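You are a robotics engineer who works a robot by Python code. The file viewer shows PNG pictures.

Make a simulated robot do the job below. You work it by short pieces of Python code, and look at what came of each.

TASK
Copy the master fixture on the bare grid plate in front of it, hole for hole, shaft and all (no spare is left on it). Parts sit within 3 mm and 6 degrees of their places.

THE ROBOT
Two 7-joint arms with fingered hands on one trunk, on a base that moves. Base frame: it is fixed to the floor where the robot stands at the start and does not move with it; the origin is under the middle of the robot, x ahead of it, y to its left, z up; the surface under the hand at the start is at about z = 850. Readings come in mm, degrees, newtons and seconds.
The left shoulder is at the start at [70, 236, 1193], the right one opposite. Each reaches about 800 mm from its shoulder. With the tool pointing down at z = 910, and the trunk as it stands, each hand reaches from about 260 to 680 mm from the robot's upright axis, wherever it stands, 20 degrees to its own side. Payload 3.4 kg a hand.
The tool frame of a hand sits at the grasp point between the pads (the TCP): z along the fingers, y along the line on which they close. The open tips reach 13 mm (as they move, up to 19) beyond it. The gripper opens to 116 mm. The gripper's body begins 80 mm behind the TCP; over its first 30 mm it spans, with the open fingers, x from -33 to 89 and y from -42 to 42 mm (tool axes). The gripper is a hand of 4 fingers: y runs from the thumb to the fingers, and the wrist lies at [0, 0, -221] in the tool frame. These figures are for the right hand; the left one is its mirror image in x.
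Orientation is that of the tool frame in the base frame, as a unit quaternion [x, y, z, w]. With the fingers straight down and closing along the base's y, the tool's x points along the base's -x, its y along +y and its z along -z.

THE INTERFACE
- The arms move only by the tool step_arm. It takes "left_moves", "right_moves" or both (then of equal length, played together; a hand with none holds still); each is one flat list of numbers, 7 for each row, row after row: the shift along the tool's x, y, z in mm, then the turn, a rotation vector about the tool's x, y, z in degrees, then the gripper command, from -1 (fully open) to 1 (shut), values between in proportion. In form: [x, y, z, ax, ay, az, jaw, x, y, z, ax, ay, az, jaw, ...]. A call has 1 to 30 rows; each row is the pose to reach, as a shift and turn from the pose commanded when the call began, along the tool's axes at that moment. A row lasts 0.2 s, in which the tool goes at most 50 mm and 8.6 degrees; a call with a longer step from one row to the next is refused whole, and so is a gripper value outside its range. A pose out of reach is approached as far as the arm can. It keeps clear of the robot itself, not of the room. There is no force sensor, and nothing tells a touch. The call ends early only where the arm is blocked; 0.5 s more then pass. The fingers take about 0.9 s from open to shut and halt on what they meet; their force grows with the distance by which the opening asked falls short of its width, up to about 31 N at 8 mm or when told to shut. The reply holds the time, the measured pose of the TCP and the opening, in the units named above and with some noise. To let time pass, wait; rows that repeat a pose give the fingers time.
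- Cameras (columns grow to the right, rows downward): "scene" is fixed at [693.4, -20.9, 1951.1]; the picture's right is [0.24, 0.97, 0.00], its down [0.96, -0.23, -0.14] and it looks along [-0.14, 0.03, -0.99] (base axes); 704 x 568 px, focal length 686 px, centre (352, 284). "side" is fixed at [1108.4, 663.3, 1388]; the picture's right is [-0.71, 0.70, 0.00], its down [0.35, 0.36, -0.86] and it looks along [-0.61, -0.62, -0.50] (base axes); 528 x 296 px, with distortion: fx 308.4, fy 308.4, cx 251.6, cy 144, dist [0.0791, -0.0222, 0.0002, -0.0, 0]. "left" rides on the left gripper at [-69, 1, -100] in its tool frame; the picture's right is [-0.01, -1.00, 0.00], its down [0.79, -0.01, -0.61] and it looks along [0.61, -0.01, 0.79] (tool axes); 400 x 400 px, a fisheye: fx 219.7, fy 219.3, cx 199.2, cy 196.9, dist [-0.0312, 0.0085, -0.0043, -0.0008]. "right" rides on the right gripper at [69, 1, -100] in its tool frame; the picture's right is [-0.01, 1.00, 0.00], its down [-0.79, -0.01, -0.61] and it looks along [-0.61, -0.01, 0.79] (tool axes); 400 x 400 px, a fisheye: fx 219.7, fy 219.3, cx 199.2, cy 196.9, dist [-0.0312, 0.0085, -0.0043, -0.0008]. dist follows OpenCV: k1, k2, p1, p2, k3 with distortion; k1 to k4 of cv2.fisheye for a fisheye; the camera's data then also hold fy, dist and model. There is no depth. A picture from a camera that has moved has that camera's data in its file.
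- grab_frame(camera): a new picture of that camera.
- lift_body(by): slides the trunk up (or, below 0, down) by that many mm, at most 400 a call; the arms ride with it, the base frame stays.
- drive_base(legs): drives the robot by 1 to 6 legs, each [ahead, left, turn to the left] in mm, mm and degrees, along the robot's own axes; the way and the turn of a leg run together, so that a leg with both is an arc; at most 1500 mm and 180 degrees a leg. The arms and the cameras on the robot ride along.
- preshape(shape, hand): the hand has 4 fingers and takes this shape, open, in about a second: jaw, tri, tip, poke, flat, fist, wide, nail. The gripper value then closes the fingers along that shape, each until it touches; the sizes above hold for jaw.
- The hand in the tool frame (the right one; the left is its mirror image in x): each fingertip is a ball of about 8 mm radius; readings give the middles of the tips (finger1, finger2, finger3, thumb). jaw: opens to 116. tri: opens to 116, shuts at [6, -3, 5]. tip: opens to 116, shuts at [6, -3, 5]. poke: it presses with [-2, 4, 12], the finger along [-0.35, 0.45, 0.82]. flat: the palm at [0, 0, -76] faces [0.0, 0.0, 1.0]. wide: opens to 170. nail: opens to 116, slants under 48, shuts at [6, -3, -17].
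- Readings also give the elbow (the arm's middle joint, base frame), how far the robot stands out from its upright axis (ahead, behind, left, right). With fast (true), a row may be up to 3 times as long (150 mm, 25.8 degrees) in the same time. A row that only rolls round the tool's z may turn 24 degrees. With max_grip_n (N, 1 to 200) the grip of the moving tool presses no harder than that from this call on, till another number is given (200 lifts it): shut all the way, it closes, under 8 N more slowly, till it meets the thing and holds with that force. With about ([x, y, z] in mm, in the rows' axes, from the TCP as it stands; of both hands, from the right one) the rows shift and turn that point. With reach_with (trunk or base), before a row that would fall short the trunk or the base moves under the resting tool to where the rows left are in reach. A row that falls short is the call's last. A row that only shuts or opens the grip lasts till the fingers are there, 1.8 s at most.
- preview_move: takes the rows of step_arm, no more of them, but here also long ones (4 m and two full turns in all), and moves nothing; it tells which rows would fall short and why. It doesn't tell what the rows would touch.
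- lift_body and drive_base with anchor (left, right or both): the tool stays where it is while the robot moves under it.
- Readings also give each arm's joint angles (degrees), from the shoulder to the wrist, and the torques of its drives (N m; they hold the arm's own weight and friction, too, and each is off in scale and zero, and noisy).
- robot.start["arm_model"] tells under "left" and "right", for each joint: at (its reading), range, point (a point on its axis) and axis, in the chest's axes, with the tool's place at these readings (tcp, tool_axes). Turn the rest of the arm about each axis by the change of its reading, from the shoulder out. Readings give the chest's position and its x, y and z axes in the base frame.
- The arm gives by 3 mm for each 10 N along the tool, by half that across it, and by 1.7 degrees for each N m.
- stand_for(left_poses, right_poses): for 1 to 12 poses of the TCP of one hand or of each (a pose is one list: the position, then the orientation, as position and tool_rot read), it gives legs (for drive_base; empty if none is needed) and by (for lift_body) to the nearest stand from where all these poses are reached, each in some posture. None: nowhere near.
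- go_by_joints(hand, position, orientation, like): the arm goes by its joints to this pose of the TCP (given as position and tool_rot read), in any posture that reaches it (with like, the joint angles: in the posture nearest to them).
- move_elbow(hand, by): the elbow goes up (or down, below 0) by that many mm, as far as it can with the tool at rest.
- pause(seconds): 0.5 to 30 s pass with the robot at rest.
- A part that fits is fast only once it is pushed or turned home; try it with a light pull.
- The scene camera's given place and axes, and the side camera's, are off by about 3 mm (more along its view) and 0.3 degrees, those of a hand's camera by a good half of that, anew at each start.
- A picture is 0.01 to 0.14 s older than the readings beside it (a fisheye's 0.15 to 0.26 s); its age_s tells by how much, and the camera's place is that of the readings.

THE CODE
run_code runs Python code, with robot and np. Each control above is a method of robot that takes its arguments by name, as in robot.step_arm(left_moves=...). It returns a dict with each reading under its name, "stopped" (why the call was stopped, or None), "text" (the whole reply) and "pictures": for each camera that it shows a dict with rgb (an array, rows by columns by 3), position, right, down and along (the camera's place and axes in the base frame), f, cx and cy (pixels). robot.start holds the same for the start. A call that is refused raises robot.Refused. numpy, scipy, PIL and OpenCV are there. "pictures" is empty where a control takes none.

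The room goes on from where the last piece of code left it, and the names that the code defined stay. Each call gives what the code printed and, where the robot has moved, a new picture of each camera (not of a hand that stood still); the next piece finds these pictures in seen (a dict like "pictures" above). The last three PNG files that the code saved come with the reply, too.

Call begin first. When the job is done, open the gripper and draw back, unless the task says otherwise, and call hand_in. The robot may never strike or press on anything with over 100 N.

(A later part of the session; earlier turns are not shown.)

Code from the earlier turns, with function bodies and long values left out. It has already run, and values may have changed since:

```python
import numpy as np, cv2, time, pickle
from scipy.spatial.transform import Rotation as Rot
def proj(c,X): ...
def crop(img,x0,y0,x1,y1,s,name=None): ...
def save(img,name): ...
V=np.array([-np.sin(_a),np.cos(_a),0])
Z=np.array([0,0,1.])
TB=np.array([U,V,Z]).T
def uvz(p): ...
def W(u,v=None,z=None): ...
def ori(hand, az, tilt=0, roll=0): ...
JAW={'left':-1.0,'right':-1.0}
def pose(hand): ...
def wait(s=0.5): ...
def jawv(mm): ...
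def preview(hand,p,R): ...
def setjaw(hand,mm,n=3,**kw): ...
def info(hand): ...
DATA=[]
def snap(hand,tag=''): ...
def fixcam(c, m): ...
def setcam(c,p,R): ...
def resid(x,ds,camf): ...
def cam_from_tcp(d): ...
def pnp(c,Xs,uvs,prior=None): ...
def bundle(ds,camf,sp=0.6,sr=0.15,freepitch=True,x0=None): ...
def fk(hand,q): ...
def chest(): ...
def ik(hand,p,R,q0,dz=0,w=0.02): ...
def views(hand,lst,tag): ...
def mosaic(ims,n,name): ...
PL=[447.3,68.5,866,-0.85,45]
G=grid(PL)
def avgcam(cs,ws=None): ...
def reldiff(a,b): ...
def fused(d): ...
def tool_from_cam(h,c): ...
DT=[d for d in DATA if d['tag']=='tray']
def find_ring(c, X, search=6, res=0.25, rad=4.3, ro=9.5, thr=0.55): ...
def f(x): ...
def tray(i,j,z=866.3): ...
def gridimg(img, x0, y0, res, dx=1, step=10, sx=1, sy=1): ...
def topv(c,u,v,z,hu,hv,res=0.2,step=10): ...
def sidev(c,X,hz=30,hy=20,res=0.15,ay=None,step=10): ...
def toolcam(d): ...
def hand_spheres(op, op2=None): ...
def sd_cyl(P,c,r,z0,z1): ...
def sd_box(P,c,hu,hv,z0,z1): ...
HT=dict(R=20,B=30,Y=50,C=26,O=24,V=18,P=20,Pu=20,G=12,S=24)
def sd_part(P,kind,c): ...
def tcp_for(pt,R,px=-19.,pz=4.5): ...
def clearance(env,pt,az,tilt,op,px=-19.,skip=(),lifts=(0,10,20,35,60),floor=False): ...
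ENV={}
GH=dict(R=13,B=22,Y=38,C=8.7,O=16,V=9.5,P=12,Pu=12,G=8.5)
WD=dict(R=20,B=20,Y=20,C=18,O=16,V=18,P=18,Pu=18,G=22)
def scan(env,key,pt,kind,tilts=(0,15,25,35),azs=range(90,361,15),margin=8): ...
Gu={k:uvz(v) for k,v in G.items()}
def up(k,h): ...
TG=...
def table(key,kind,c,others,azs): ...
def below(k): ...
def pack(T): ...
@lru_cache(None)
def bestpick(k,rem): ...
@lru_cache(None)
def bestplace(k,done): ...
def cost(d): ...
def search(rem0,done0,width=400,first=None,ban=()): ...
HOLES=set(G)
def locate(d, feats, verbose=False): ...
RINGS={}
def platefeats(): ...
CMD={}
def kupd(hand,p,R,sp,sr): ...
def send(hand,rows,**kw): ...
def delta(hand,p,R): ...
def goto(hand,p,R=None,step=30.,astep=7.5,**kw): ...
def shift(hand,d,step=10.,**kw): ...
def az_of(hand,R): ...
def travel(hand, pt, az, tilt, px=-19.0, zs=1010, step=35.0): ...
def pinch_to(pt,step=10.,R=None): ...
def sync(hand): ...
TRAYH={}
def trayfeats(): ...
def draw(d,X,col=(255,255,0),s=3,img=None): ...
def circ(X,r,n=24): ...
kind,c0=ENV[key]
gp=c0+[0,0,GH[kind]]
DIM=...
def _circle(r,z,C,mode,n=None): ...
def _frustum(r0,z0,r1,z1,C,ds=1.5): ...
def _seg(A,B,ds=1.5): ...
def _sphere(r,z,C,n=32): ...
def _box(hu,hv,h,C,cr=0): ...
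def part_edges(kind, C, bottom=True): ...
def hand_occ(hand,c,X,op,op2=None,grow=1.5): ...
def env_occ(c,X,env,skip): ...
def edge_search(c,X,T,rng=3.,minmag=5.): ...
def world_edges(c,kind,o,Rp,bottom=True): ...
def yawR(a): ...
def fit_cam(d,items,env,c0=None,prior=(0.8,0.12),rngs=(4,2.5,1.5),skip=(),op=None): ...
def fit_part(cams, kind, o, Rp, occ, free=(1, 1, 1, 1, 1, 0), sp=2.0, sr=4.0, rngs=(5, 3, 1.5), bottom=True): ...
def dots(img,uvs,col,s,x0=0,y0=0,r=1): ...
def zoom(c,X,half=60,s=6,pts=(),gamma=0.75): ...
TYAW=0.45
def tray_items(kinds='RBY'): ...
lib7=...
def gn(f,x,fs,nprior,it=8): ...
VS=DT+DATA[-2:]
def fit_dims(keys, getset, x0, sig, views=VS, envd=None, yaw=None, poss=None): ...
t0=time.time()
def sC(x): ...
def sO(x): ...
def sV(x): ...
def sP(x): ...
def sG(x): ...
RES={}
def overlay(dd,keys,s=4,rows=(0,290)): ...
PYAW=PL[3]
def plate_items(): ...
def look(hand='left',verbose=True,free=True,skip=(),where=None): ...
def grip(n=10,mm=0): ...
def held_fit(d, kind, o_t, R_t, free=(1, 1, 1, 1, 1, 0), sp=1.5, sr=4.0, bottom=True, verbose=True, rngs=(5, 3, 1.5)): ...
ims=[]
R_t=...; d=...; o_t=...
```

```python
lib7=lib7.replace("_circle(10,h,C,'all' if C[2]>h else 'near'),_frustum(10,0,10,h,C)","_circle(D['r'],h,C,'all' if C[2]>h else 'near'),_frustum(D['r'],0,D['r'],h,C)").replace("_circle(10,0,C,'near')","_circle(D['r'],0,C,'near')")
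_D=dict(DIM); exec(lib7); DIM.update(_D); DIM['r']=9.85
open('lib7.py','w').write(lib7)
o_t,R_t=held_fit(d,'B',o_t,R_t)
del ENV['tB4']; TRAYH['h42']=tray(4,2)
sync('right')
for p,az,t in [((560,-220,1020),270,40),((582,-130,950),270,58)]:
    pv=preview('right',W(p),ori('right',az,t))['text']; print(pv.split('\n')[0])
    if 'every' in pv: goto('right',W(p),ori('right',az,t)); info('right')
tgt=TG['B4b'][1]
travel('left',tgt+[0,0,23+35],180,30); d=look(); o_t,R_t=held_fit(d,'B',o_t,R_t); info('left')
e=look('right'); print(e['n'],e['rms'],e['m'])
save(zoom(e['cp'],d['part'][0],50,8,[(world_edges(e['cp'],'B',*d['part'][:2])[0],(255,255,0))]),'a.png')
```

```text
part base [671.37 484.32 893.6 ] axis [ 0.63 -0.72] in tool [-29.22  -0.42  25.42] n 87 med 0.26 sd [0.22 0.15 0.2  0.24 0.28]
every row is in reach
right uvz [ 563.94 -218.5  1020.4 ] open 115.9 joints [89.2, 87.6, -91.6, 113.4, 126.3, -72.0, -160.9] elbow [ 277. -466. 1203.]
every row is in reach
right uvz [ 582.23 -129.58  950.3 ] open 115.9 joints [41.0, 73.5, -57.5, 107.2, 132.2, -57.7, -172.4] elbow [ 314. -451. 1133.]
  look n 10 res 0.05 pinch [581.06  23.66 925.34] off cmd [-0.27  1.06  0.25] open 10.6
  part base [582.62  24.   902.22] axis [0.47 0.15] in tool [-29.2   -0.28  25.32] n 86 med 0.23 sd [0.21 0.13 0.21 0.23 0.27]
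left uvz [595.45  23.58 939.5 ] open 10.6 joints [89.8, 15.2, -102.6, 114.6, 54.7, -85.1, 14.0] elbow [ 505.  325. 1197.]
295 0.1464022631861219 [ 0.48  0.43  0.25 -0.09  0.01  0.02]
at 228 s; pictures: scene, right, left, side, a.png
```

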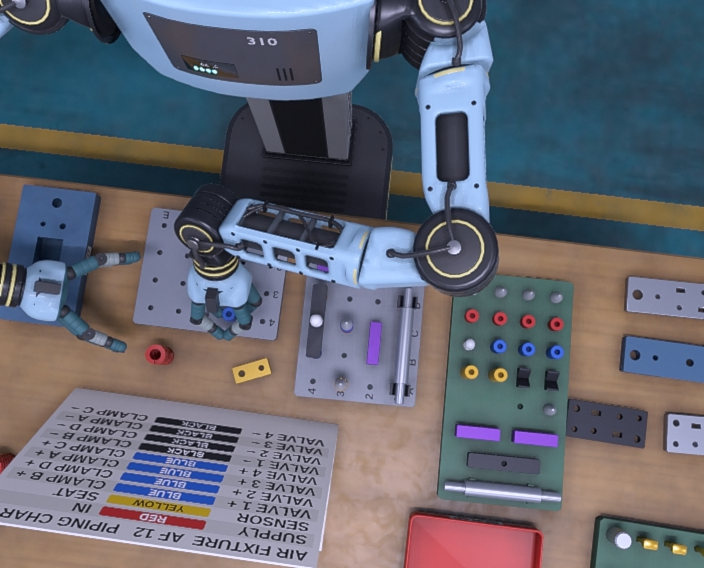

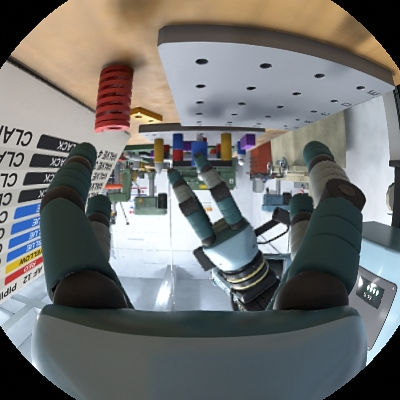

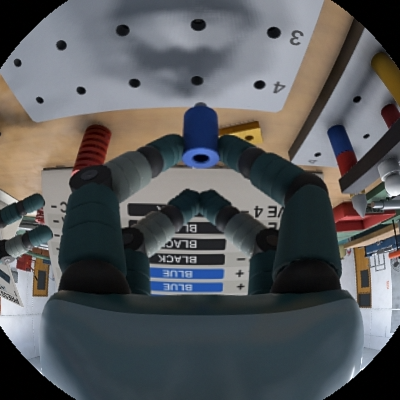

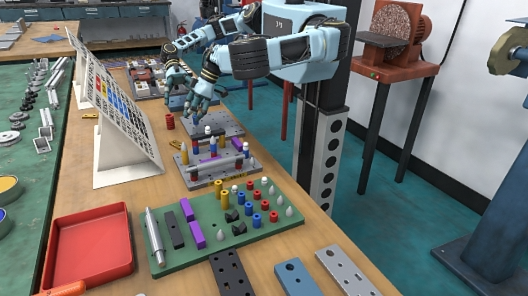

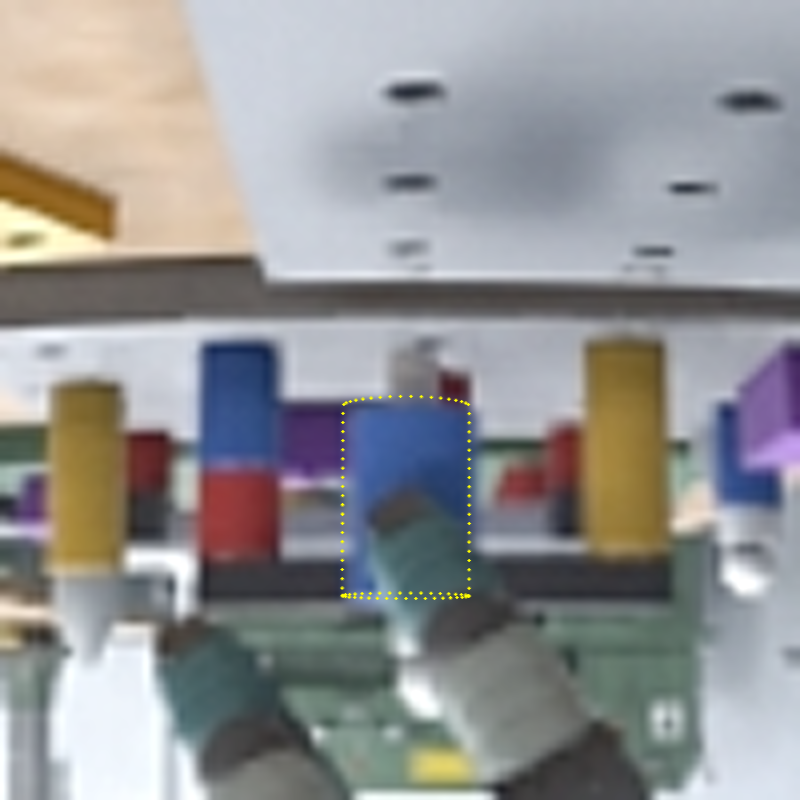

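```python
lib8=r'''
def fit_part(cams,kind,o,Rp,occ,pivot=0.,hard=None,yaw=False,sp=1.5,sr=4.,rngs=(5,3,1.5),bottom=True,sh=0.03):
    x=np.zeros(6); pv=np.array([0,0,pivot])
    def pos(x):
        R1=Rp@Rot.from_rotvec(np.radians(x[3:])).as_matrix(); return o+Rp@(x[:3]+pv)-R1@pv,R1
    sig=np.r_[np.ones(3)*sp,sr,sr,sr if yaw else 0.01]; hd=np.zeros(3) if hard is None else Rp.T@hard/sh
    for rng in rngs:
        o1,R1=pos(x); ob=[]
        for c,oc in zip(cams,occ):
            X,T,Pp=world_edges(c,kind,o1,R1,bottom); q,n,w,_=edge_search(c,X,T,rng); ok=(w>0)&~oc(X); ob.append((c,Pp[ok],q[ok],n[ok],w[ok]))
        def f(x):
            o1,R1=pos(x); return np.concatenate([((proj(c,Pp@R1.T+o1)-q)*n).sum(1)*w/0.4 for c,Pp,q,n,w in ob]+[x/sig,[hd@x[:3]]])
        s=gn(f,x,1.5 if rng<2 else 3,7); x=s.x
    o1,R1=pos(x); e=np.concatenate([((proj(c,Pp@R1.T+o1)-q)*n).sum(1) for c,Pp,q,n,w in ob])
    sd=np.sqrt(np.diag(np.linalg.inv(s.jac.T@s.jac+1e-6*np.eye(6))))
    return o1,R1,dict(x=x,sd=sd,n=len(e),med=np.median(abs(e)) if len(e) else 9,q=[b[2] for b in ob],X=[b[1]@R1.T+o1 for b in ob])
H={}
def held(d,verbose=True,bottom=True,rngs=(5,3,1.5),update=True):
    kind=H['kind']; c=d['cp']; o=d['p']+d['R']@H['o']; Rp=d['R']@H['R']; op=WD[kind]-(4 if H['shut'] else -8)
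    hard=np.cross(d['R'][:,1],Rp[:,2]); hard/=np.linalg.norm(hard); one=kind in 'RBYCOV'
    o1,R1,inf=fit_part([c],kind,o,Rp,[lambda X:hand_occ('left',c,X,op,0 if one and H['shut'] else op,grow=0.5)],pivot=H['gh'],hard=hard,yaw=kind not in 'RBYCO',bottom=bottom,rngs=rngs)
    ot=d['R'].T@(o1-d['p']); Rt=d['R'].T@R1
    if update: H['o'],H['R']=ot,Rt
    d['part']=(o1,R1,inf); d['tip']=uvz(o1-9*R1[:,2])
    if verbose: print('  part base',uvz(o1),'lean',np.degrees(uvz(R1[:,2])[:2]),'yaw %.1f'%np.degrees(np.arctan2(*uvz(R1[:,0])[1::-1])) if kind not in 'RBYCO' else '','in tool',ot,'n',inf['n'],'med %.2f'%inf['med'])
    return o1,R1
def part_to(base,Rp=None,step=8.,lim=6.):
    # move the hand so the held part's underside middle is at base (uvz); with Rp also turn it
    Rh=CMD['left']['R'] if Rp is None else Rp@H['R'].T
    goto('left',W(base)-Rh@H['o'],Rh,step=step)
def upright(yaw=None):
    Rp=CMD['left']['R']@H['R']
    if yaw is not None: return yawR(yaw)
    a=np.cross(Rp[:,2],Z); return Rot.from_rotvec(a/np.linalg.norm(a)*np.arcsin(np.linalg.norm(a))).as_matrix()@Rp
def views2(d,X,e=None,name='a.png',extra=()):
    kind=H['kind']; o1,R1,inf=d['part']; ims=[zoom(d['cp'],o1,55,6,[(world_edges(d['cp'],kind,o1,R1)[0],(255,255,0)),(circ(W(X),4.15,12),(0,255,0))])]
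    if e is not None:
        ims.append(np.ascontiguousarray(zoom(e['cp'],W(X)+[0,0,12],30,11,[(world_edges(e['cp'],kind,o1,R1)[0][::2],(255,255,0)),(circ(W(X),4.15,8),(0,255,0))])[::-1,::-1]))
    save(np.hstack(ims+list(extra)),name)
'''
open('lib8.py','w').write(lib8); exec(lib8)
dg=[x for x in DATA if x.get('pinch') is not None and abs(x['pinch'][2]-889.22)<0.02][0]
H.update(kind='B',gh=23,o=dg['R'].T@(W(c0)-dg['p']),R=dg['R'].T@TB,shut=True); print(H['o'])
held(d)
part_to(tgt+[0,0,20],upright()); d=look(); held(d)
part_to(tgt+[0,0,13]); d=look(); held(d); e=look('right'); print(tgt)
views2(d,tgt,e)
```

```text
[-30.01  -0.61  24.61]
  part base [581.67  23.95 903.24] lean [-0.42  0.54]  in tool [-29.51  -0.23  23.96] n 70 med 0.16
  look n 9 res 0.11 pinch [581.27  21.93 907.09] off cmd [ 0.    0.92 -0.92] open 10.6
  part base [581.75  22.45 884.79] lean [-0.07 -0.19]  in tool [-29.71  -0.23  24.07] n 70 med 0.25
  look n 8 res 0.08 pinch [581.7   20.7  900.43] off cmd [ 0.43 -0.29 -0.82] open 10.6
  part base [582.14  21.28 878.08] lean [ 0.07 -0.5 ]  in tool [-29.77  -0.31  24.09] n 68 med 0.21
[581.62  21.5  866.  ]
at 231 s; pictures: scene, left, side, a.png
```

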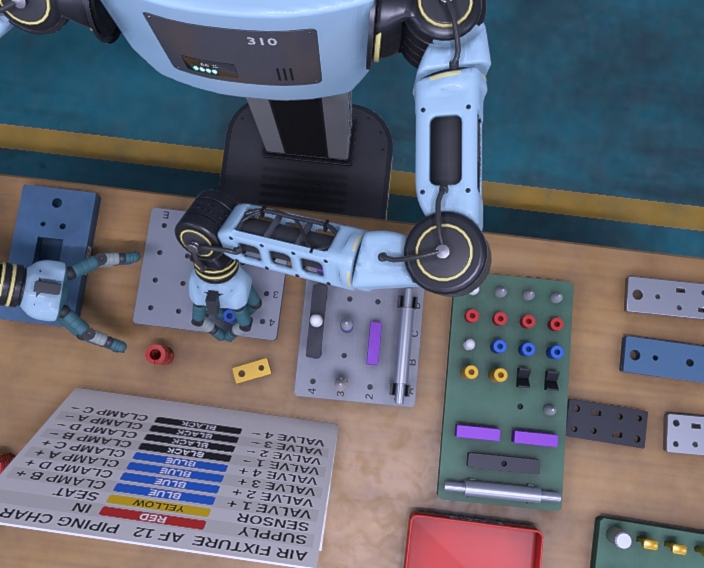

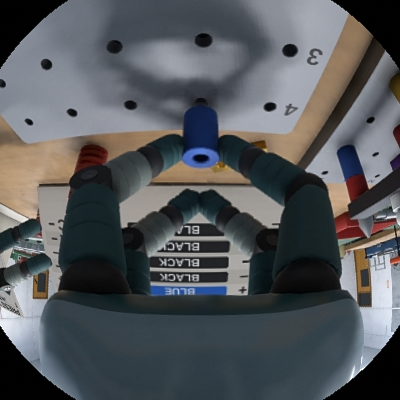

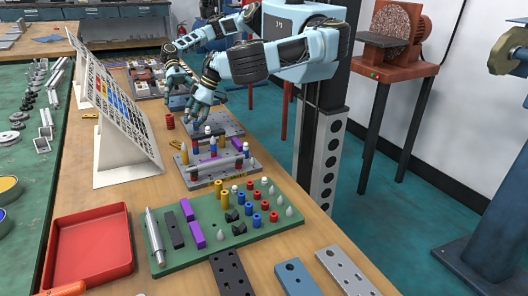

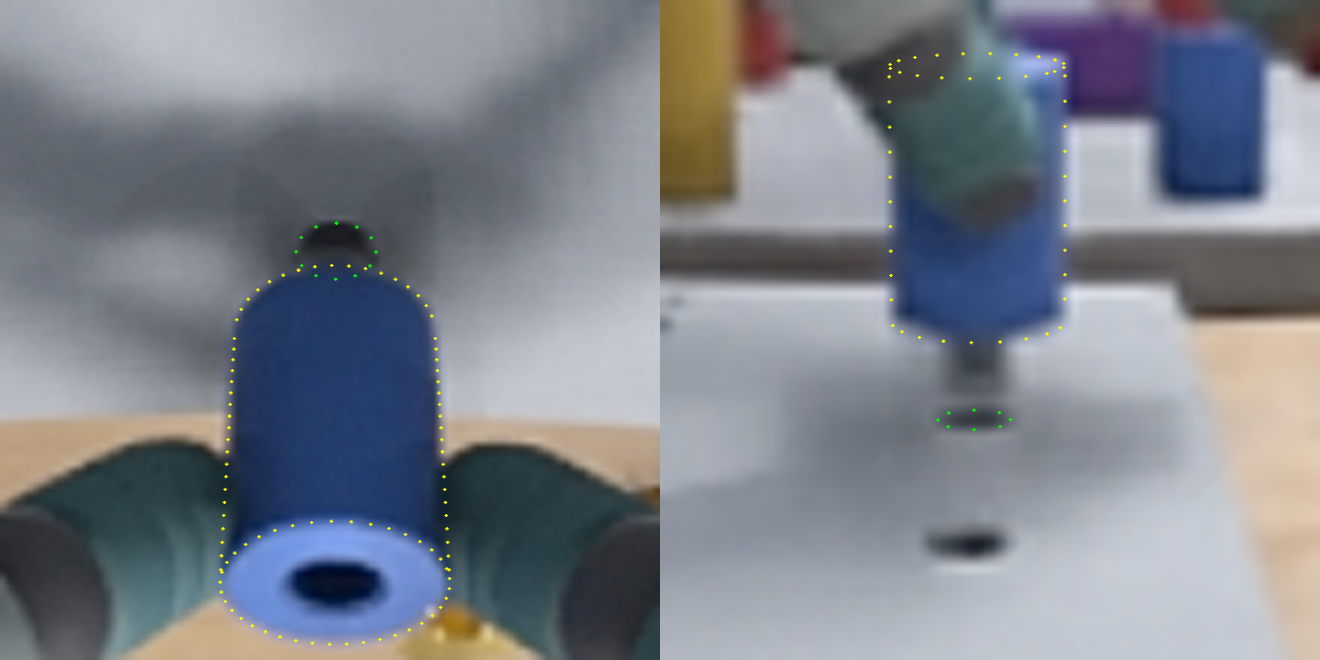

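```python
o_ref=H['o'].copy(); R_ref=H['R'].copy()
def down_to(tgt,h,step=2.):
    Rh=CMD['left']['R']; goto('left',W(tgt+[0,0,h])-Rh@o_ref,Rh,step=step)
for h in (7,3,-0.5):
    down_to(tgt,h); d=look(free=False); held(d)
    slip=uvz(d['R']@(H['o']-o_ref)); print('   slip',slip)
    if uvz(d['part'][0])[2]-tgt[2]>h+2.0: print('not going in'); break
e=look('right'); views2(d,tgt,e)
```

```text
look n 8 res 0.09 pinch [581.63  21.3  894.44] off cmd [ 0.37  0.39 -0.88] open 10.3
  part base [581.94  21.68 872.02] lean [ 0.39 -0.23]  in tool [-29.9   -0.13  24.1 ] n 69 med 0.22
   slip [-0.11 -0.18 -0.07]
  look n 8 res 0.13 pinch [581.84  21.05 891.94] off cmd [0.57 0.12 0.63] open 10.3
  part base [581.96  21.51 869.47] lean [0.89 0.23]  in tool [-30.11  -0.19  24.04] n 70 med 0.22
   slip [-0.32 -0.12 -0.12]
  look n 8 res 0.08 pinch [582.23  21.59 888.66] off cmd [0.96 0.67 0.85] open 10.3
  part base [582.23  21.34 866.24] lean [1.22 1.54]  in tool [-30.19   0.51  23.93] n 72 med 0.23
   slip [-0.44 -0.82 -0.08]
at 236 s; pictures: scene, left, side, a.png
```

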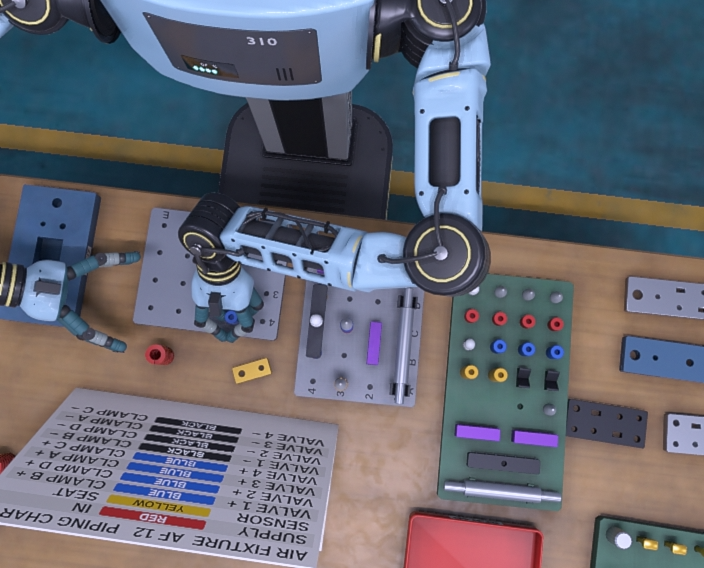

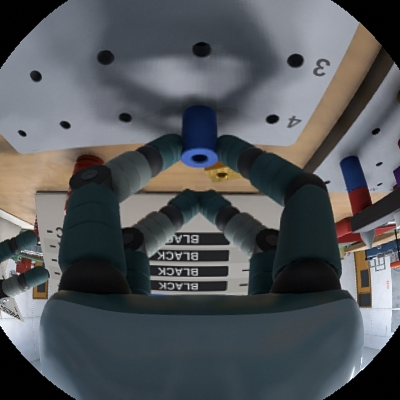

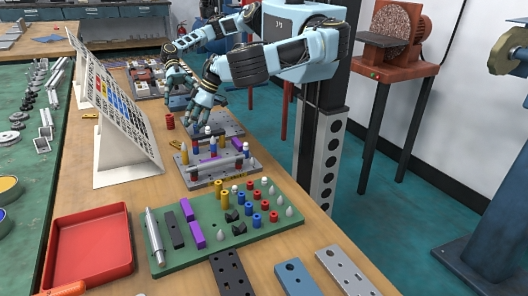

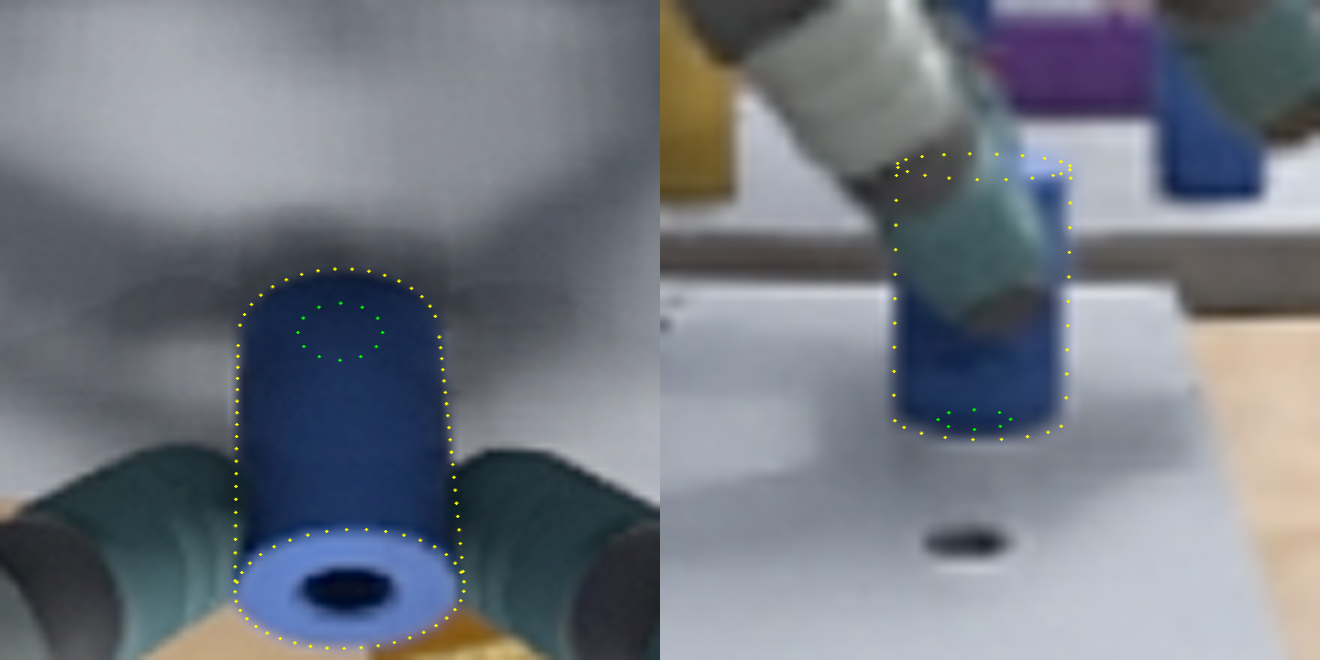

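```python
down_to(tgt,-2); d=look(free=False); held(d)
def release(mm):
    JAW['left']=jawv(mm); send('left',[[0]*6+[JAW['left']]]*3); r=wait(0.5); H['shut']=False; print('  open',r['left_opening'])
release(29)
d1=look(); shift('left',(0,0,25),step=8)
def placed(g):
    kind,c,_=TG[g]; ENV['p'+g]=(kind,c); DONE.add(g)
    for k in list(HOLES):
        if sd_part(Gu[k][None]+[0,0,3],kind,c)[0]<0: HOLES.discard(k)
    for k in list(RINGS):
        if sd_part(uvz(RINGS[k])[None]+[0,0,3],kind,c)[0]<0: del RINGS[k]
def check(g,d,e=None):
    kind,c,_=TG[g]; cams=[d['cp']]+([e['cp']] if e else [])
    occ=[lambda X:hand_occ('left',d['cp'],X,d['r']['left_opening'])|env_occ(d['cp'],X,ENV,('p'+g,))]+([lambda X:env_occ(e['cp'],X,ENV,('p'+g,))] if e else [])
    o1,R1,inf=fit_part(cams,kind,W(c),yawR(PYAW),occ,yaw=kind not in 'RBYCO',hard=Z,sh=0.2)
    print('  check',g,'offset',uvz(o1)-c,'lean',np.degrees(uvz(R1[:,2])[:2]),'yaw %.1f'%inf['x'][5],'n',inf['n'],'med %.2f'%inf['med']); d['part']=(o1,R1,inf); return o1,R1
DONE=set(); placed('B4b')
d=look(); e=look('right'); check('B4b',d,e); views2(d,tgt,e)
```

```text
look n 8 res 0.14 pinch [581.64  21.33 887.83] off cmd [0.38 0.42 1.51] open 10.5
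  part base [582.37  21.2  865.91] lean [-0.56 -0.18]  in tool [-29.29   0.36  23.86] n 70 med 0.22
  open 29.3
  look n 8 res 0.14 pinch [582.01  21.34 886.76] off cmd [0.75 0.42 0.44] open 29.3
  look n 8 res 0.08 pinch [582.07  21.15 910.52] off cmd [ 0.51  0.07 -0.95] open 29.3
  check B4b offset [ 0.16 -0.23  0.23] lean [-0.06  0.04] yaw -0.0 n 173 med 0.18
at 242 s; pictures: scene, left, side, a.png
```

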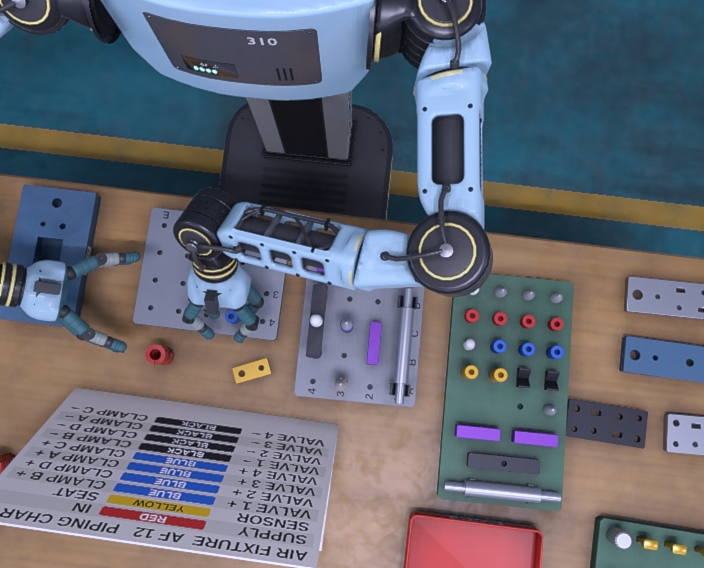

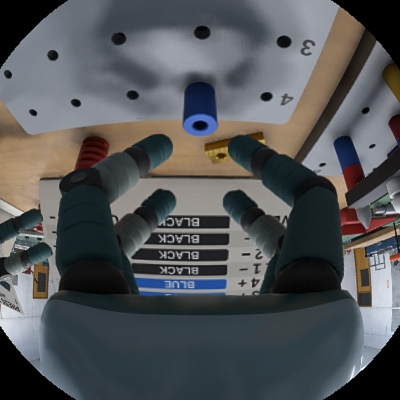

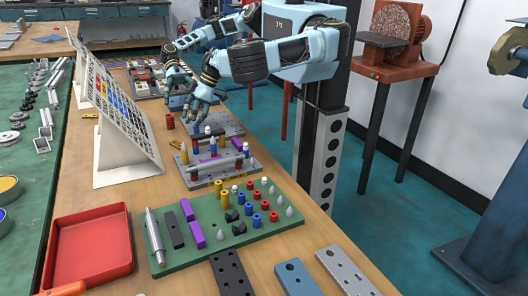

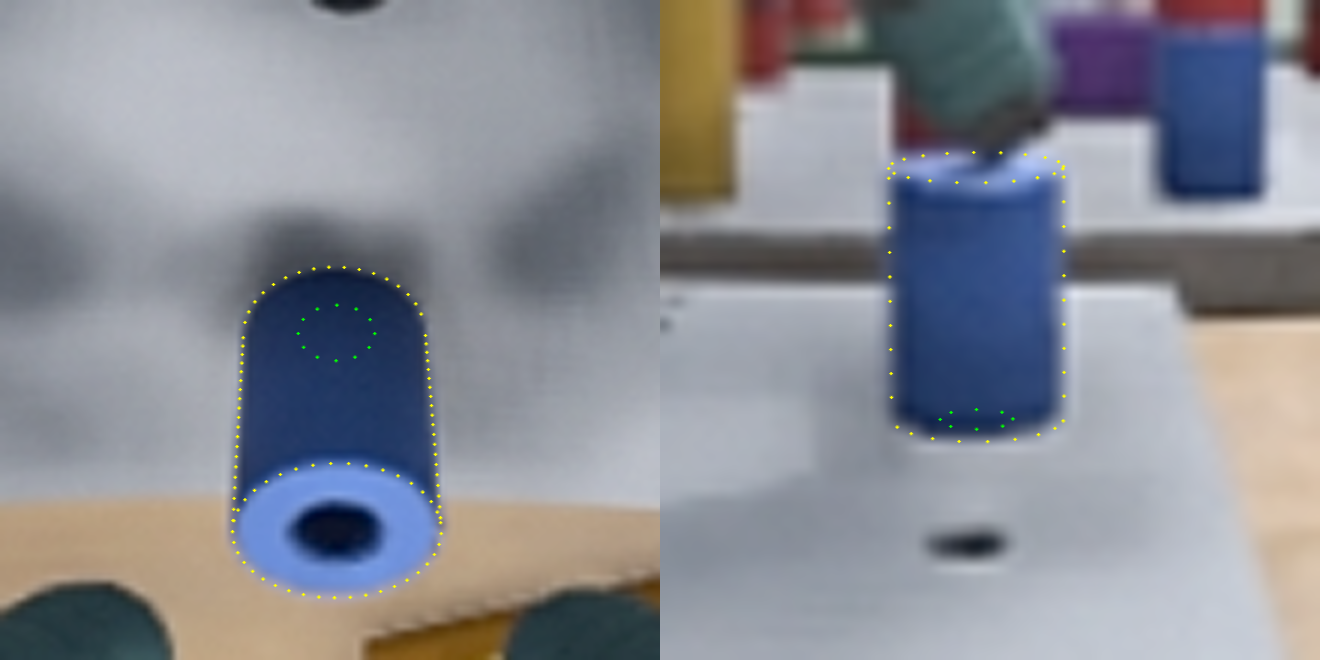

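```python
lib9=r'''
def hand_world(hand,p,R,op):
    S=hand_spheres(op).copy()
    S=np.vstack([S,[[0,0,z,45] for z in (-130,-170,-221)]])
    if hand=='right': S[:,0]*=-1
    return S[:,:3]@R.T+p,S[:,3]
def hands_gap(pl,Rl,opl,pr,Rr,opr=116):
    A,ra=hand_world('left',pl,Rl,opl); B,rb=hand_world('right',pr,Rr,opr)
    return (np.linalg.norm(A[:,None]-B[None],axis=2)-ra[:,None]-rb[None]).min()
def right_gap(pr,Rr):
    B,rb=hand_world('right',pr,Rr,116); B=B@TB; out=[(B[:,2]-rb).min()-885]
    for k,(kind,c) in ENV.items(): out.append((sd_part(B,kind,c)-rb).min())
    return min(out)
def observer(tgt,az,tilt,px,gh,oaz=255,ot=55):
    R=ori('left',az,tilt); Rr=ori('right',oaz,ot); dirv=np.array([np.cos(np.radians(oaz)),np.sin(np.radians(oaz)),0])
    for dist in range(140,330,10):
        pr=W(np.r_[(tgt+dirv*dist)[:2],max(952,tgt[2]+60)])
        if pr@V>-135: continue
        g=min(hands_gap(tcp_for(W(tgt+[0,0,gh+l]),R,px),R,40,pr,Rr) for l in (0,30,60,100,140))
        if g>35 and right_gap(pr,Rr)>15 and 'every row' in preview('right',pr,Rr)['text']:
            goto('right',pr,Rr); p,R_=pose('right'); return True
    print('no observer pose'); return False
def two(kind): return kind in('P','Pu','G','S')
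def lean(R): return np.degrees(np.arccos(np.clip(R[2,2],-1,1)))
def hover(key,az,tilt,margin=8,gh=None,h=14):
    kind,c0=ENV[key]; gh=GH[kind] if gh is None else gh; gp=c0+[0,0,gh]; px=0. if two(kind) else -19.
    cl=clearance(ENV,gp,az,tilt,WD[kind]+margin,px=px,skip=(key,)); print('hover',key,'clearance',cl,'gp',gp)
    H.clear(); H.update(kind=kind,gh=gh,key=key,gp=gp,shut=False,margin=margin)
    if abs(JAW['left']-jawv(WD[kind]+margin))>1e-6: setjaw('left',WD[kind]+margin)
    top=HT[kind]-gh+8
    travel('left',gp+[0,0,top+38],az,tilt,px=px); d=look()
    pinch_to(gp+[0,0,top+12]); d=look()
    pinch_to(gp+[0,0,top+3]); d=look()
    return d
def descend(tol=0.8,ztol=1.5):
    gp=H['gp']; d=DATA[-1]
    for i in range(3):
        if np.linalg.norm((d['pinch']-gp)[:2])<1.5: break
        pinch_to(np.r_[gp[:2],d['pinch'][2]]); d=look()
    pinch_to(gp+[0,0,3],step=5); d=look()
    pinch_to(gp,step=3); d=look()
    for i in range(4):
        e=d['pinch']-gp
        if np.linalg.norm(e[:2])<tol and abs(e[2])<ztol: break
        pinch_to(gp+[0,0,2.5],step=3); pinch_to(gp,step=3); d=look()
    kind,c0=ENV[H['key']]; H['o']=d['R'].T@(W(c0)-d['p']); H['R']=d['R'].T@yawR(TYAW)
    o1,R1=held(d,update=False)
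    return d
def take(n=10,lifts=(4,8,15)):
    key=H['key']; kind,c0=ENV[key]; grip(n); H['shut']=True; ims=[]
    for dz in (0,)+tuple(lifts):
        if dz: shift('left',(0,0,dz),step=4)
        if dz in(0,lifts[1],lifts[-1]):
            d=look(free=dz==lifts[-1],skip=(key,)); held(d)
            ims.append(zoom(d['cp'],d['part'][0]+[0,0,10],60 if not two(kind) else 90,4 if not two(kind) else 3,[(d['part'][2]['X'][0],(255,255,0))]))
    mosaic(ims,3,'a.png')
    if uvz(d['part'][0])[2]<c0[2]+sum(lifts)-4 or d['part'][2]['n']<20: raise RuntimeError('part may not have come along')
    del ENV[key]
    if not two(kind): TRAYH['h'+key]=W(c0)
    return d
def carry(g,az,obs=True,yaw=None,tol=0.6,hmin=12.5):
    kind,tgt,_=TG[g]; tgt=tgt+OFF.get(g,0); _,tilt,px=CMD['left']['ang']; H['g']=g; H['tgt']=tgt
    sk=tuple('p'+q for q in below(g) if np.hypot(*(TG[q][1]-tgt)[:2])<5)
    print('carry',g,'clearance',clearance(ENV,tgt+[0,0,H['gh']],az,tilt,WD[kind]+8,px=px,skip=sk),'tgt',tgt)
    if obs and not observer(tgt,az,tilt,px,H['gh']): raise RuntimeError('observer')
    travel('left',tgt+[0,0,H['gh']+40],az,tilt,px=px,zs=max(1010,985+H['gh'])); d=look(); o1,R1=held(d)
    part_to(tgt+[0,0,22],upright(yaw)); d=look(); o1,R1=held(d)
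    for i in range(5):
        need=lean(R1)>1.3 or (yaw is not None and abs(np.degrees(np.arctan2(*uvz(R1[:,0])[1::-1]))-yaw)>0.35)
        if i and not need: part_to(tgt+[0,0,hmin+2.5])
        part_to(tgt+[0,0,hmin],upright(yaw) if need else None); d=look(); o1,R1=held(d)
        if np.linalg.norm((d['tip']-tgt)[:2])<tol and lean(R1)<2: break
    e=look('right') if obs else None; views2(d,tgt,e,'b.png'); print('  tip error',d['tip']-tgt)
    return d
def insert(hs=(7,3,-0.5,-2)):
    tgt=H['tgt']; o_ref=H['o'].copy()
    for h in hs:
        Rh=CMD['left']['R']; goto('left',W(tgt+[0,0,h])-Rh@o_ref,Rh,step=2.); d=look(free=False,verbose=False); o1,R1=held(d)
        if uvz(o1)[2]-tgt[2]>max(h,-0.8)+2.0 or lean(R1)>5: 
            views2(d,tgt,look('right'),'c.png'); raise RuntimeError('not going in')
    return d
def letgo(obs=True,up=28):
    g=H['g']; kind=H['kind']; release(WD[kind]+9); shift('left',(0,0,up),step=6); placed(g)
    d=look(); e=look('right') if obs else None; o1,R1=check(g,d,e); views2(d,H['tgt'],e,'c.png')
    if kind in 'RBYG':
        top=uvz(o1+R1[:,2]*HT[kind])-TG[g][1]; top[2]=0
        for q in TG:
            if TG[q][2]==[g]: OFF[q]=np.clip(top,-0.6,0.6)*0.7
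    return d
'''
open('lib9.py','w').write(lib9); exec(lib9); OFF={}
GH.update(P=15,Pu=15)
d=hover('tP0',270+TYAW,0,margin=7)
save(zoom(d['cp'],W(H['gp']),100,5,[(world_edges(d['cp'],'P',W(ENV['tP0'][1]),yawR(TYAW))[0],(255,255,0))]),'a.png'); info('left')
```

```text
hover tP0 clearance (np.float64(2.7060778492455864), 'tG') gp [717.22 417.49 881.3 ]
  look n 733 res 0.19 pinch [717.08 416.25 932.75] off cmd [-0.   -0.78 -1.17] open 25.2
  look n 716 res 0.21 pinch [717.69 416.7  907.73] off cmd [ 0.47 -0.79 -0.57] open 25.2
  look n 686 res 0.21 pinch [717.04 417.54 899.74] off cmd [-0.18  0.05  0.44] open 25.2
left uvz [715.8  417.71 905.2 ] open 25.2 joints [81.3, 52.7, -89.8, 69.7, 87.3, -81.8, 17.8] elbow [ 416.  479. 1172.]
at 255 s; pictures: scene, left, side, a.png
```

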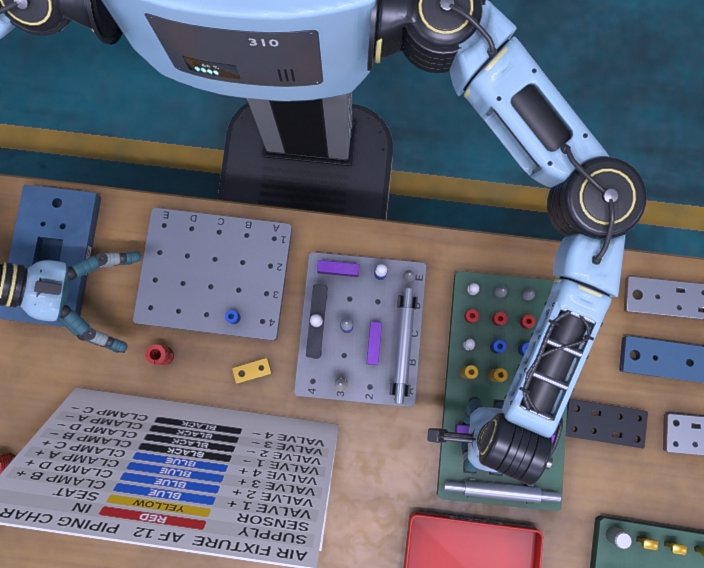

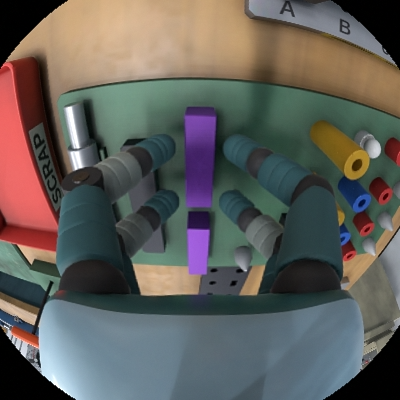

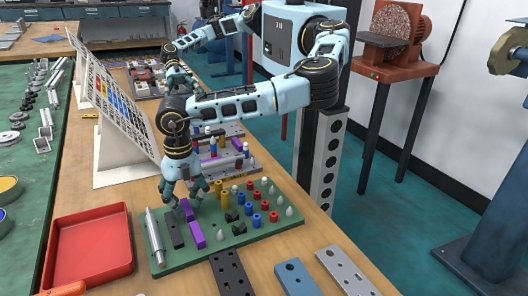

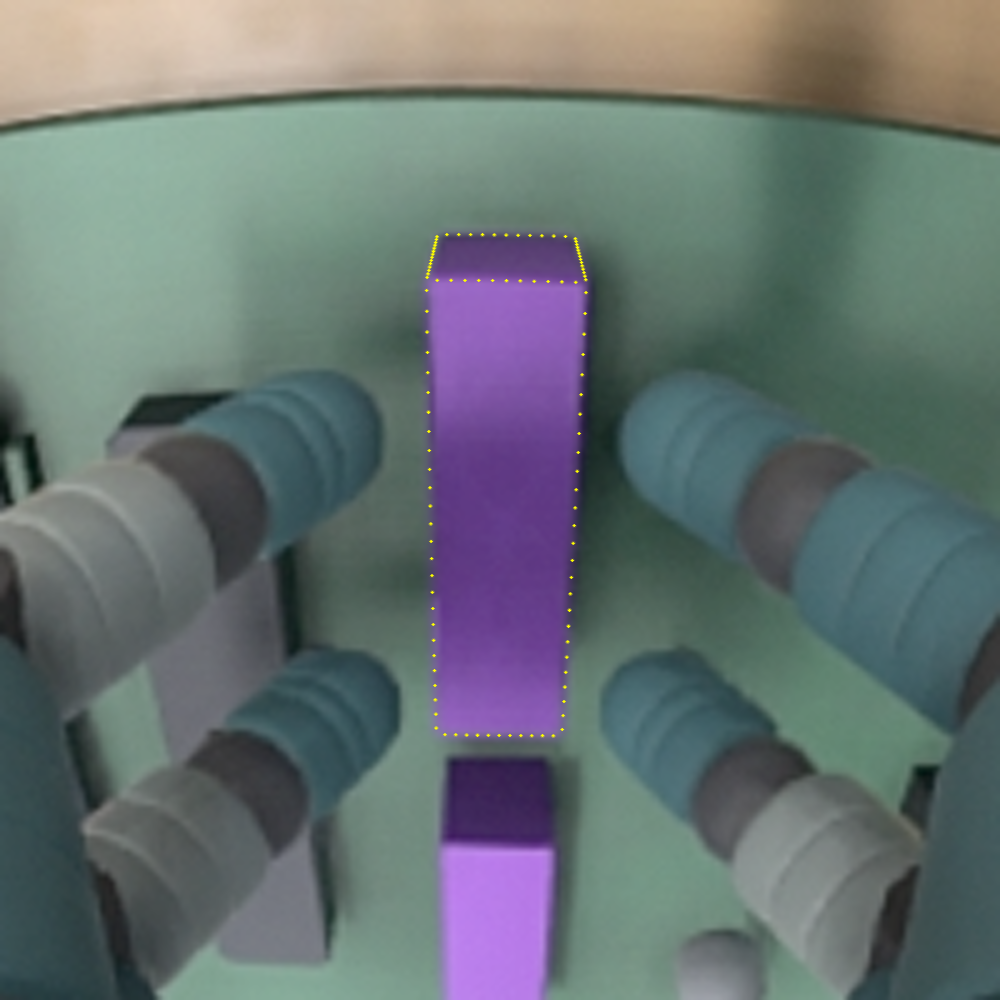

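```python
d=descend(); d=take(12); print(d['r']['left_fingertips'])
```

```text
look n 594 res 0.25 pinch [717.71 417.35 885.9 ] off cmd [ 0.48 -0.14  1.6 ] open 25.2
  look n 577 res 0.23 pinch [717.92 416.95 880.8 ] off cmd [ 0.7  -0.54 -0.5 ] open 25.2
  look n 579 res 0.24 pinch [717.75 416.72 881.14] off cmd [ 0.53 -0.78 -0.16] open 25.2
  look n 570 res 0.22 pinch [716.73 416.45 881.38] off cmd [-0.48 -1.04  0.08] open 25.2
  look n 580 res 0.24 pinch [717.   417.34 883.06] off cmd [-0.21 -0.15  1.76] open 25.2
  look n 576 res 0.26 pinch [717.41 417.93 881.68] off cmd [0.2  0.44 0.38] open 25.2
  part base [717.18 417.8  866.73] lean [ 0.18 -1.24] yaw 0.2 in tool [-0.13 -0.22 19.44] n 113 med 0.26
  grip open 15.2 [[-18.8, 14.8, 4.5], [18.3, 13.8, 4.7], [19.4, -13.8, 5.0], [-19.3, -14.2, 3.9]]
  look n 479 res 0.22 pinch [717.47 417.9  882.4 ] off cmd [0.21 0.29 0.99] open 15.2
  part base [717.43 417.38 868.07] lean [0.98 0.29] yaw 0.6 in tool [-0.52 -0.02 18.83] n 94 med 0.15
  look n 543 res 0.22 pinch [715.92 418.   892.99] off cmd [-1.35  0.39 -0.42] open 15.2
  part base [715.6  417.49 878.7 ] lean [1.98 0.26] yaw 0.9 in tool [-0.53 -0.31 18.79] n 93 med 0.17
  look n 584 res 0.20 pinch [715.94 417.62 907.93] off cmd [-1.33  0.01 -0.47] open 15.2
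  part base [715.58 416.96 893.35] lean [1.84 0.76] yaw 0.8 in tool [-0.66 -0.35 19.08] n 93 med 0.18
[[-18.8, 14.8, 4.5], [18.3, 13.8, 4.7], [19.4, -13.8, 5.0], [-19.3, -14.2, 3.9]]
at 273 s; pictures: scene, left, side, a.png
```

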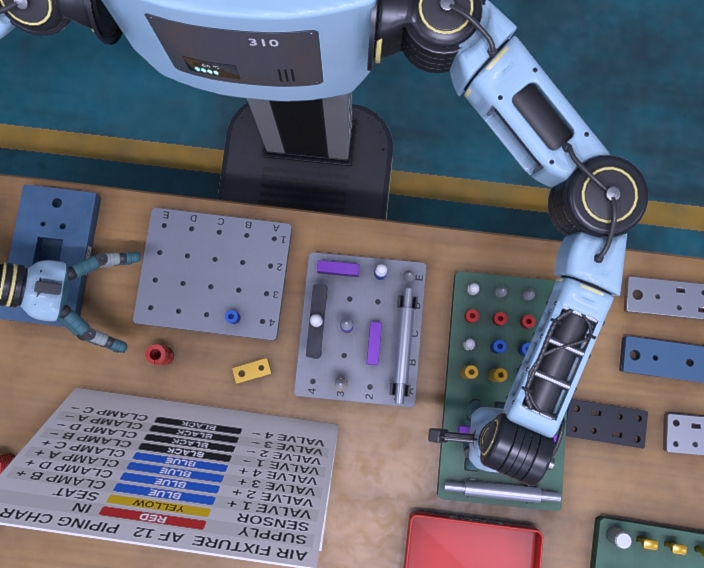

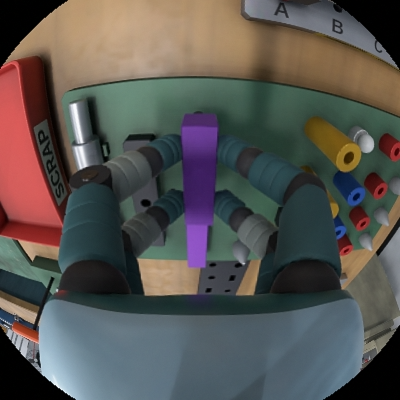

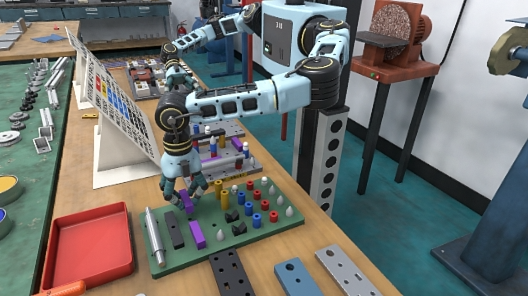

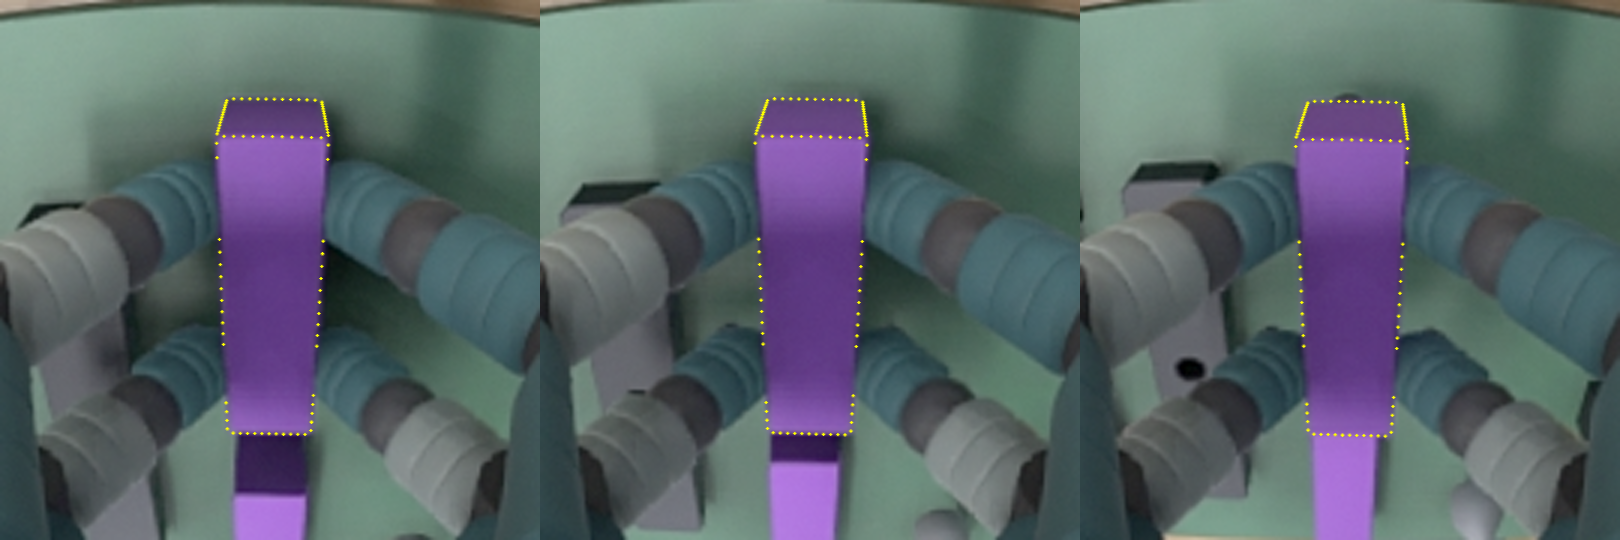

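```python
lib9=lib9.replace("def carry(g,az,obs=True,yaw=None,tol=0.6,hmin=12.5):","def carry(g,az,obs=True,yaw=None,tol=0.6,hmin=12.5,oaz=255):").replace("observer(tgt,az,tilt,px,H['gh'])","observer(tgt,az,tilt,px,H['gh'],oaz)")
exec(lib9)
d=carry('BC2',270+PYAW,yaw=PYAW,oaz=240); info('right'); info('left')
```

```text
carry BC2 clearance (np.float64(28.44378964263126), 'pB4b') tgt [491.29   0.34 866.  ]
  look n 8 res 0.08 pinch [492.     0.71 919.27] off cmd [-0.03 -0.07 -1.02] open 15.7
  part base [491.98   0.38 903.95] lean [ 0.04 -0.58] yaw -0.8 in tool [-0.3  -0.04 19.81] n 92 med 0.23
  look n 8 res 0.08 pinch [490.31   0.46 903.78] off cmd [-0.99 -0.38  0.48] open 15.7
  part base [490.03  -0.01 888.54] lean [ 0.8  -0.05] yaw -0.6 in tool [-0.34 -0.29 19.74] n 93 med 0.25
  look n 8 res 0.10 pinch [490.83   0.76 894.43] off cmd [-0.74 -0.08  0.69] open 15.7
  part base [490.31   0.32 879.2 ] lean [ 1.7 -0.2] yaw -0.6 in tool [-0.3  -0.55 19.73] n 93 med 0.26
  look n 8 res 0.11 pinch [491.04   0.64 893.85] off cmd [-0.31 -0.18  0.12] open 15.7
  part base [490.96   0.07 878.63] lean [-0.    0.29] yaw -1.1 in tool [-0.33 -0.54 19.73] n 91 med 0.28
  tip error [-0.34 -0.32  3.63]
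right uvz [ 353.5  -242.63  951.9 ] open 115.9 joints [-54.6, 0.0, 60.3, 142.9, 102.3, -99.1, -171.1] elbow [  19. -222. 1032.]
left uvz [490.05   1.18 898.9 ] open 15.7 joints [84.1, 11.6, -100.0, 110.0, 78.7, -81.0, 98.2] elbow [ 506.  305. 1169.]
at 290 s; pictures: scene, right, left, side, b.png
```

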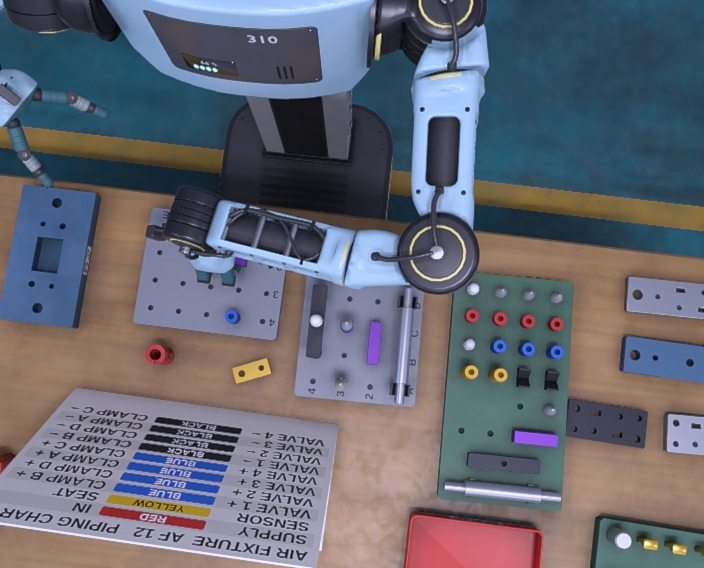

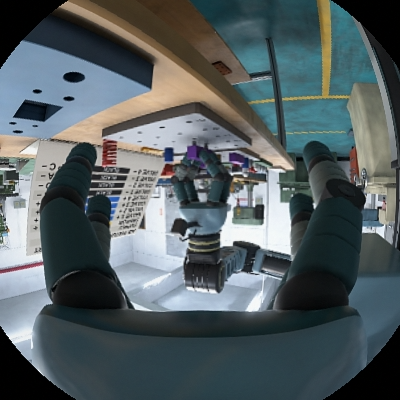

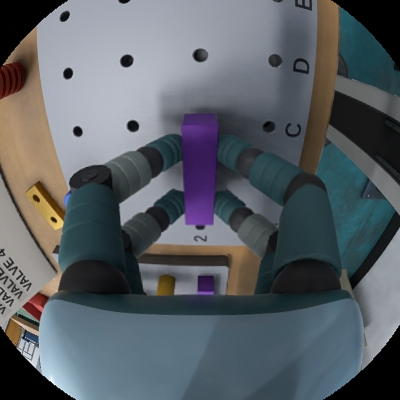

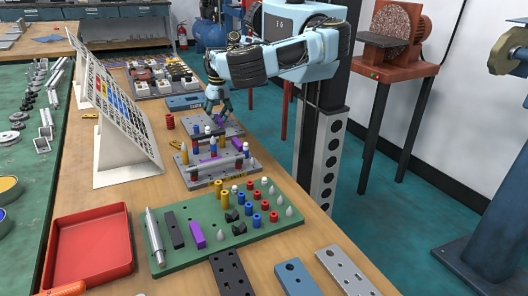

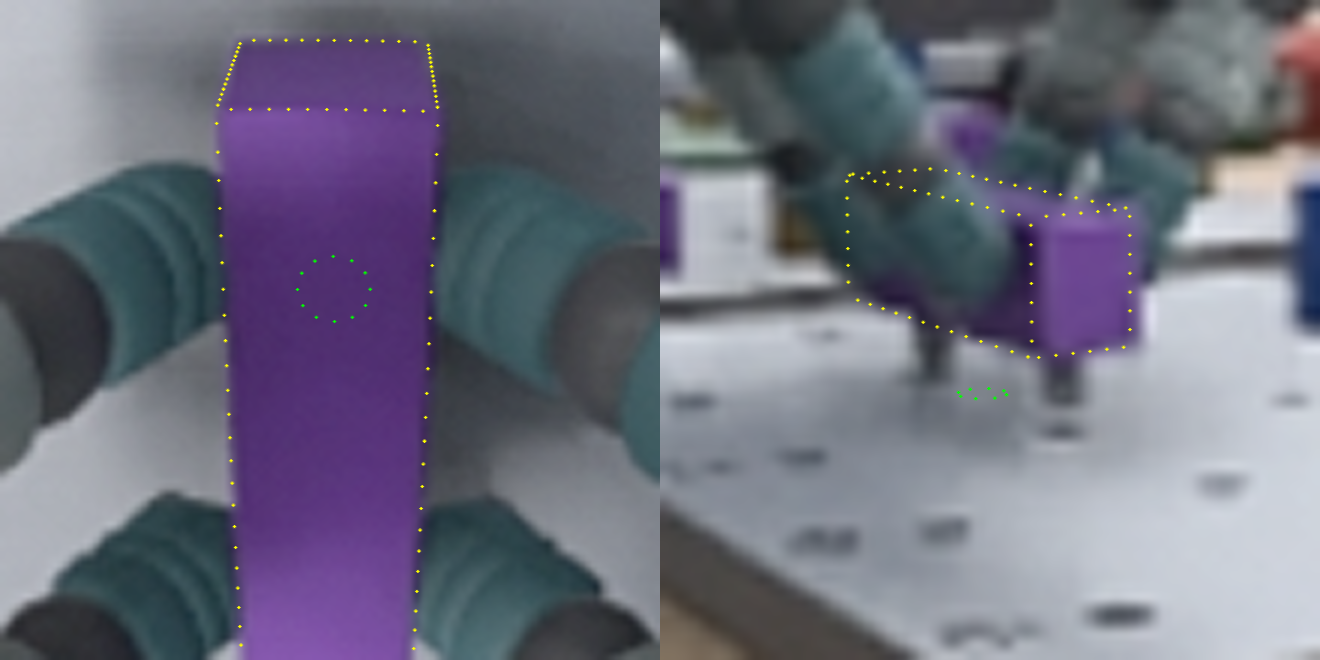

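```python
d=insert(); d=letgo()
```

```text
part base [490.43   0.42 874.97] lean [-0.05 -0.3 ] yaw -1.1 in tool [-0.24 -0.5  19.37] n 95 med 0.28
  part base [490.6    0.48 870.51] lean [-0.79 -0.09] yaw -1.1 in tool [-0.27 -0.17 19.34] n 95 med 0.23
  part base [490.75   0.47 867.37] lean [-0.88 -0.07] yaw -1.1 in tool [-0.3  -0.11 19.3 ] n 95 med 0.22
  part base [490.87   0.25 866.39] lean [-0.69 -0.57] yaw -1.2 in tool [-0.2  -0.08 19.09] n 95 med 0.16
  open 29.4
  look n 9 res 0.10 pinch [491.22  -0.2  907.17] off cmd [-0.13 -1.07 -0.06] open 29.4
  check BC2 offset [ 2.47 -0.07  0.18] lean [-7.05 -1.62] yaw -0.0 n 162 med 0.33
at 300 s; pictures: scene, left, side, c.png
```

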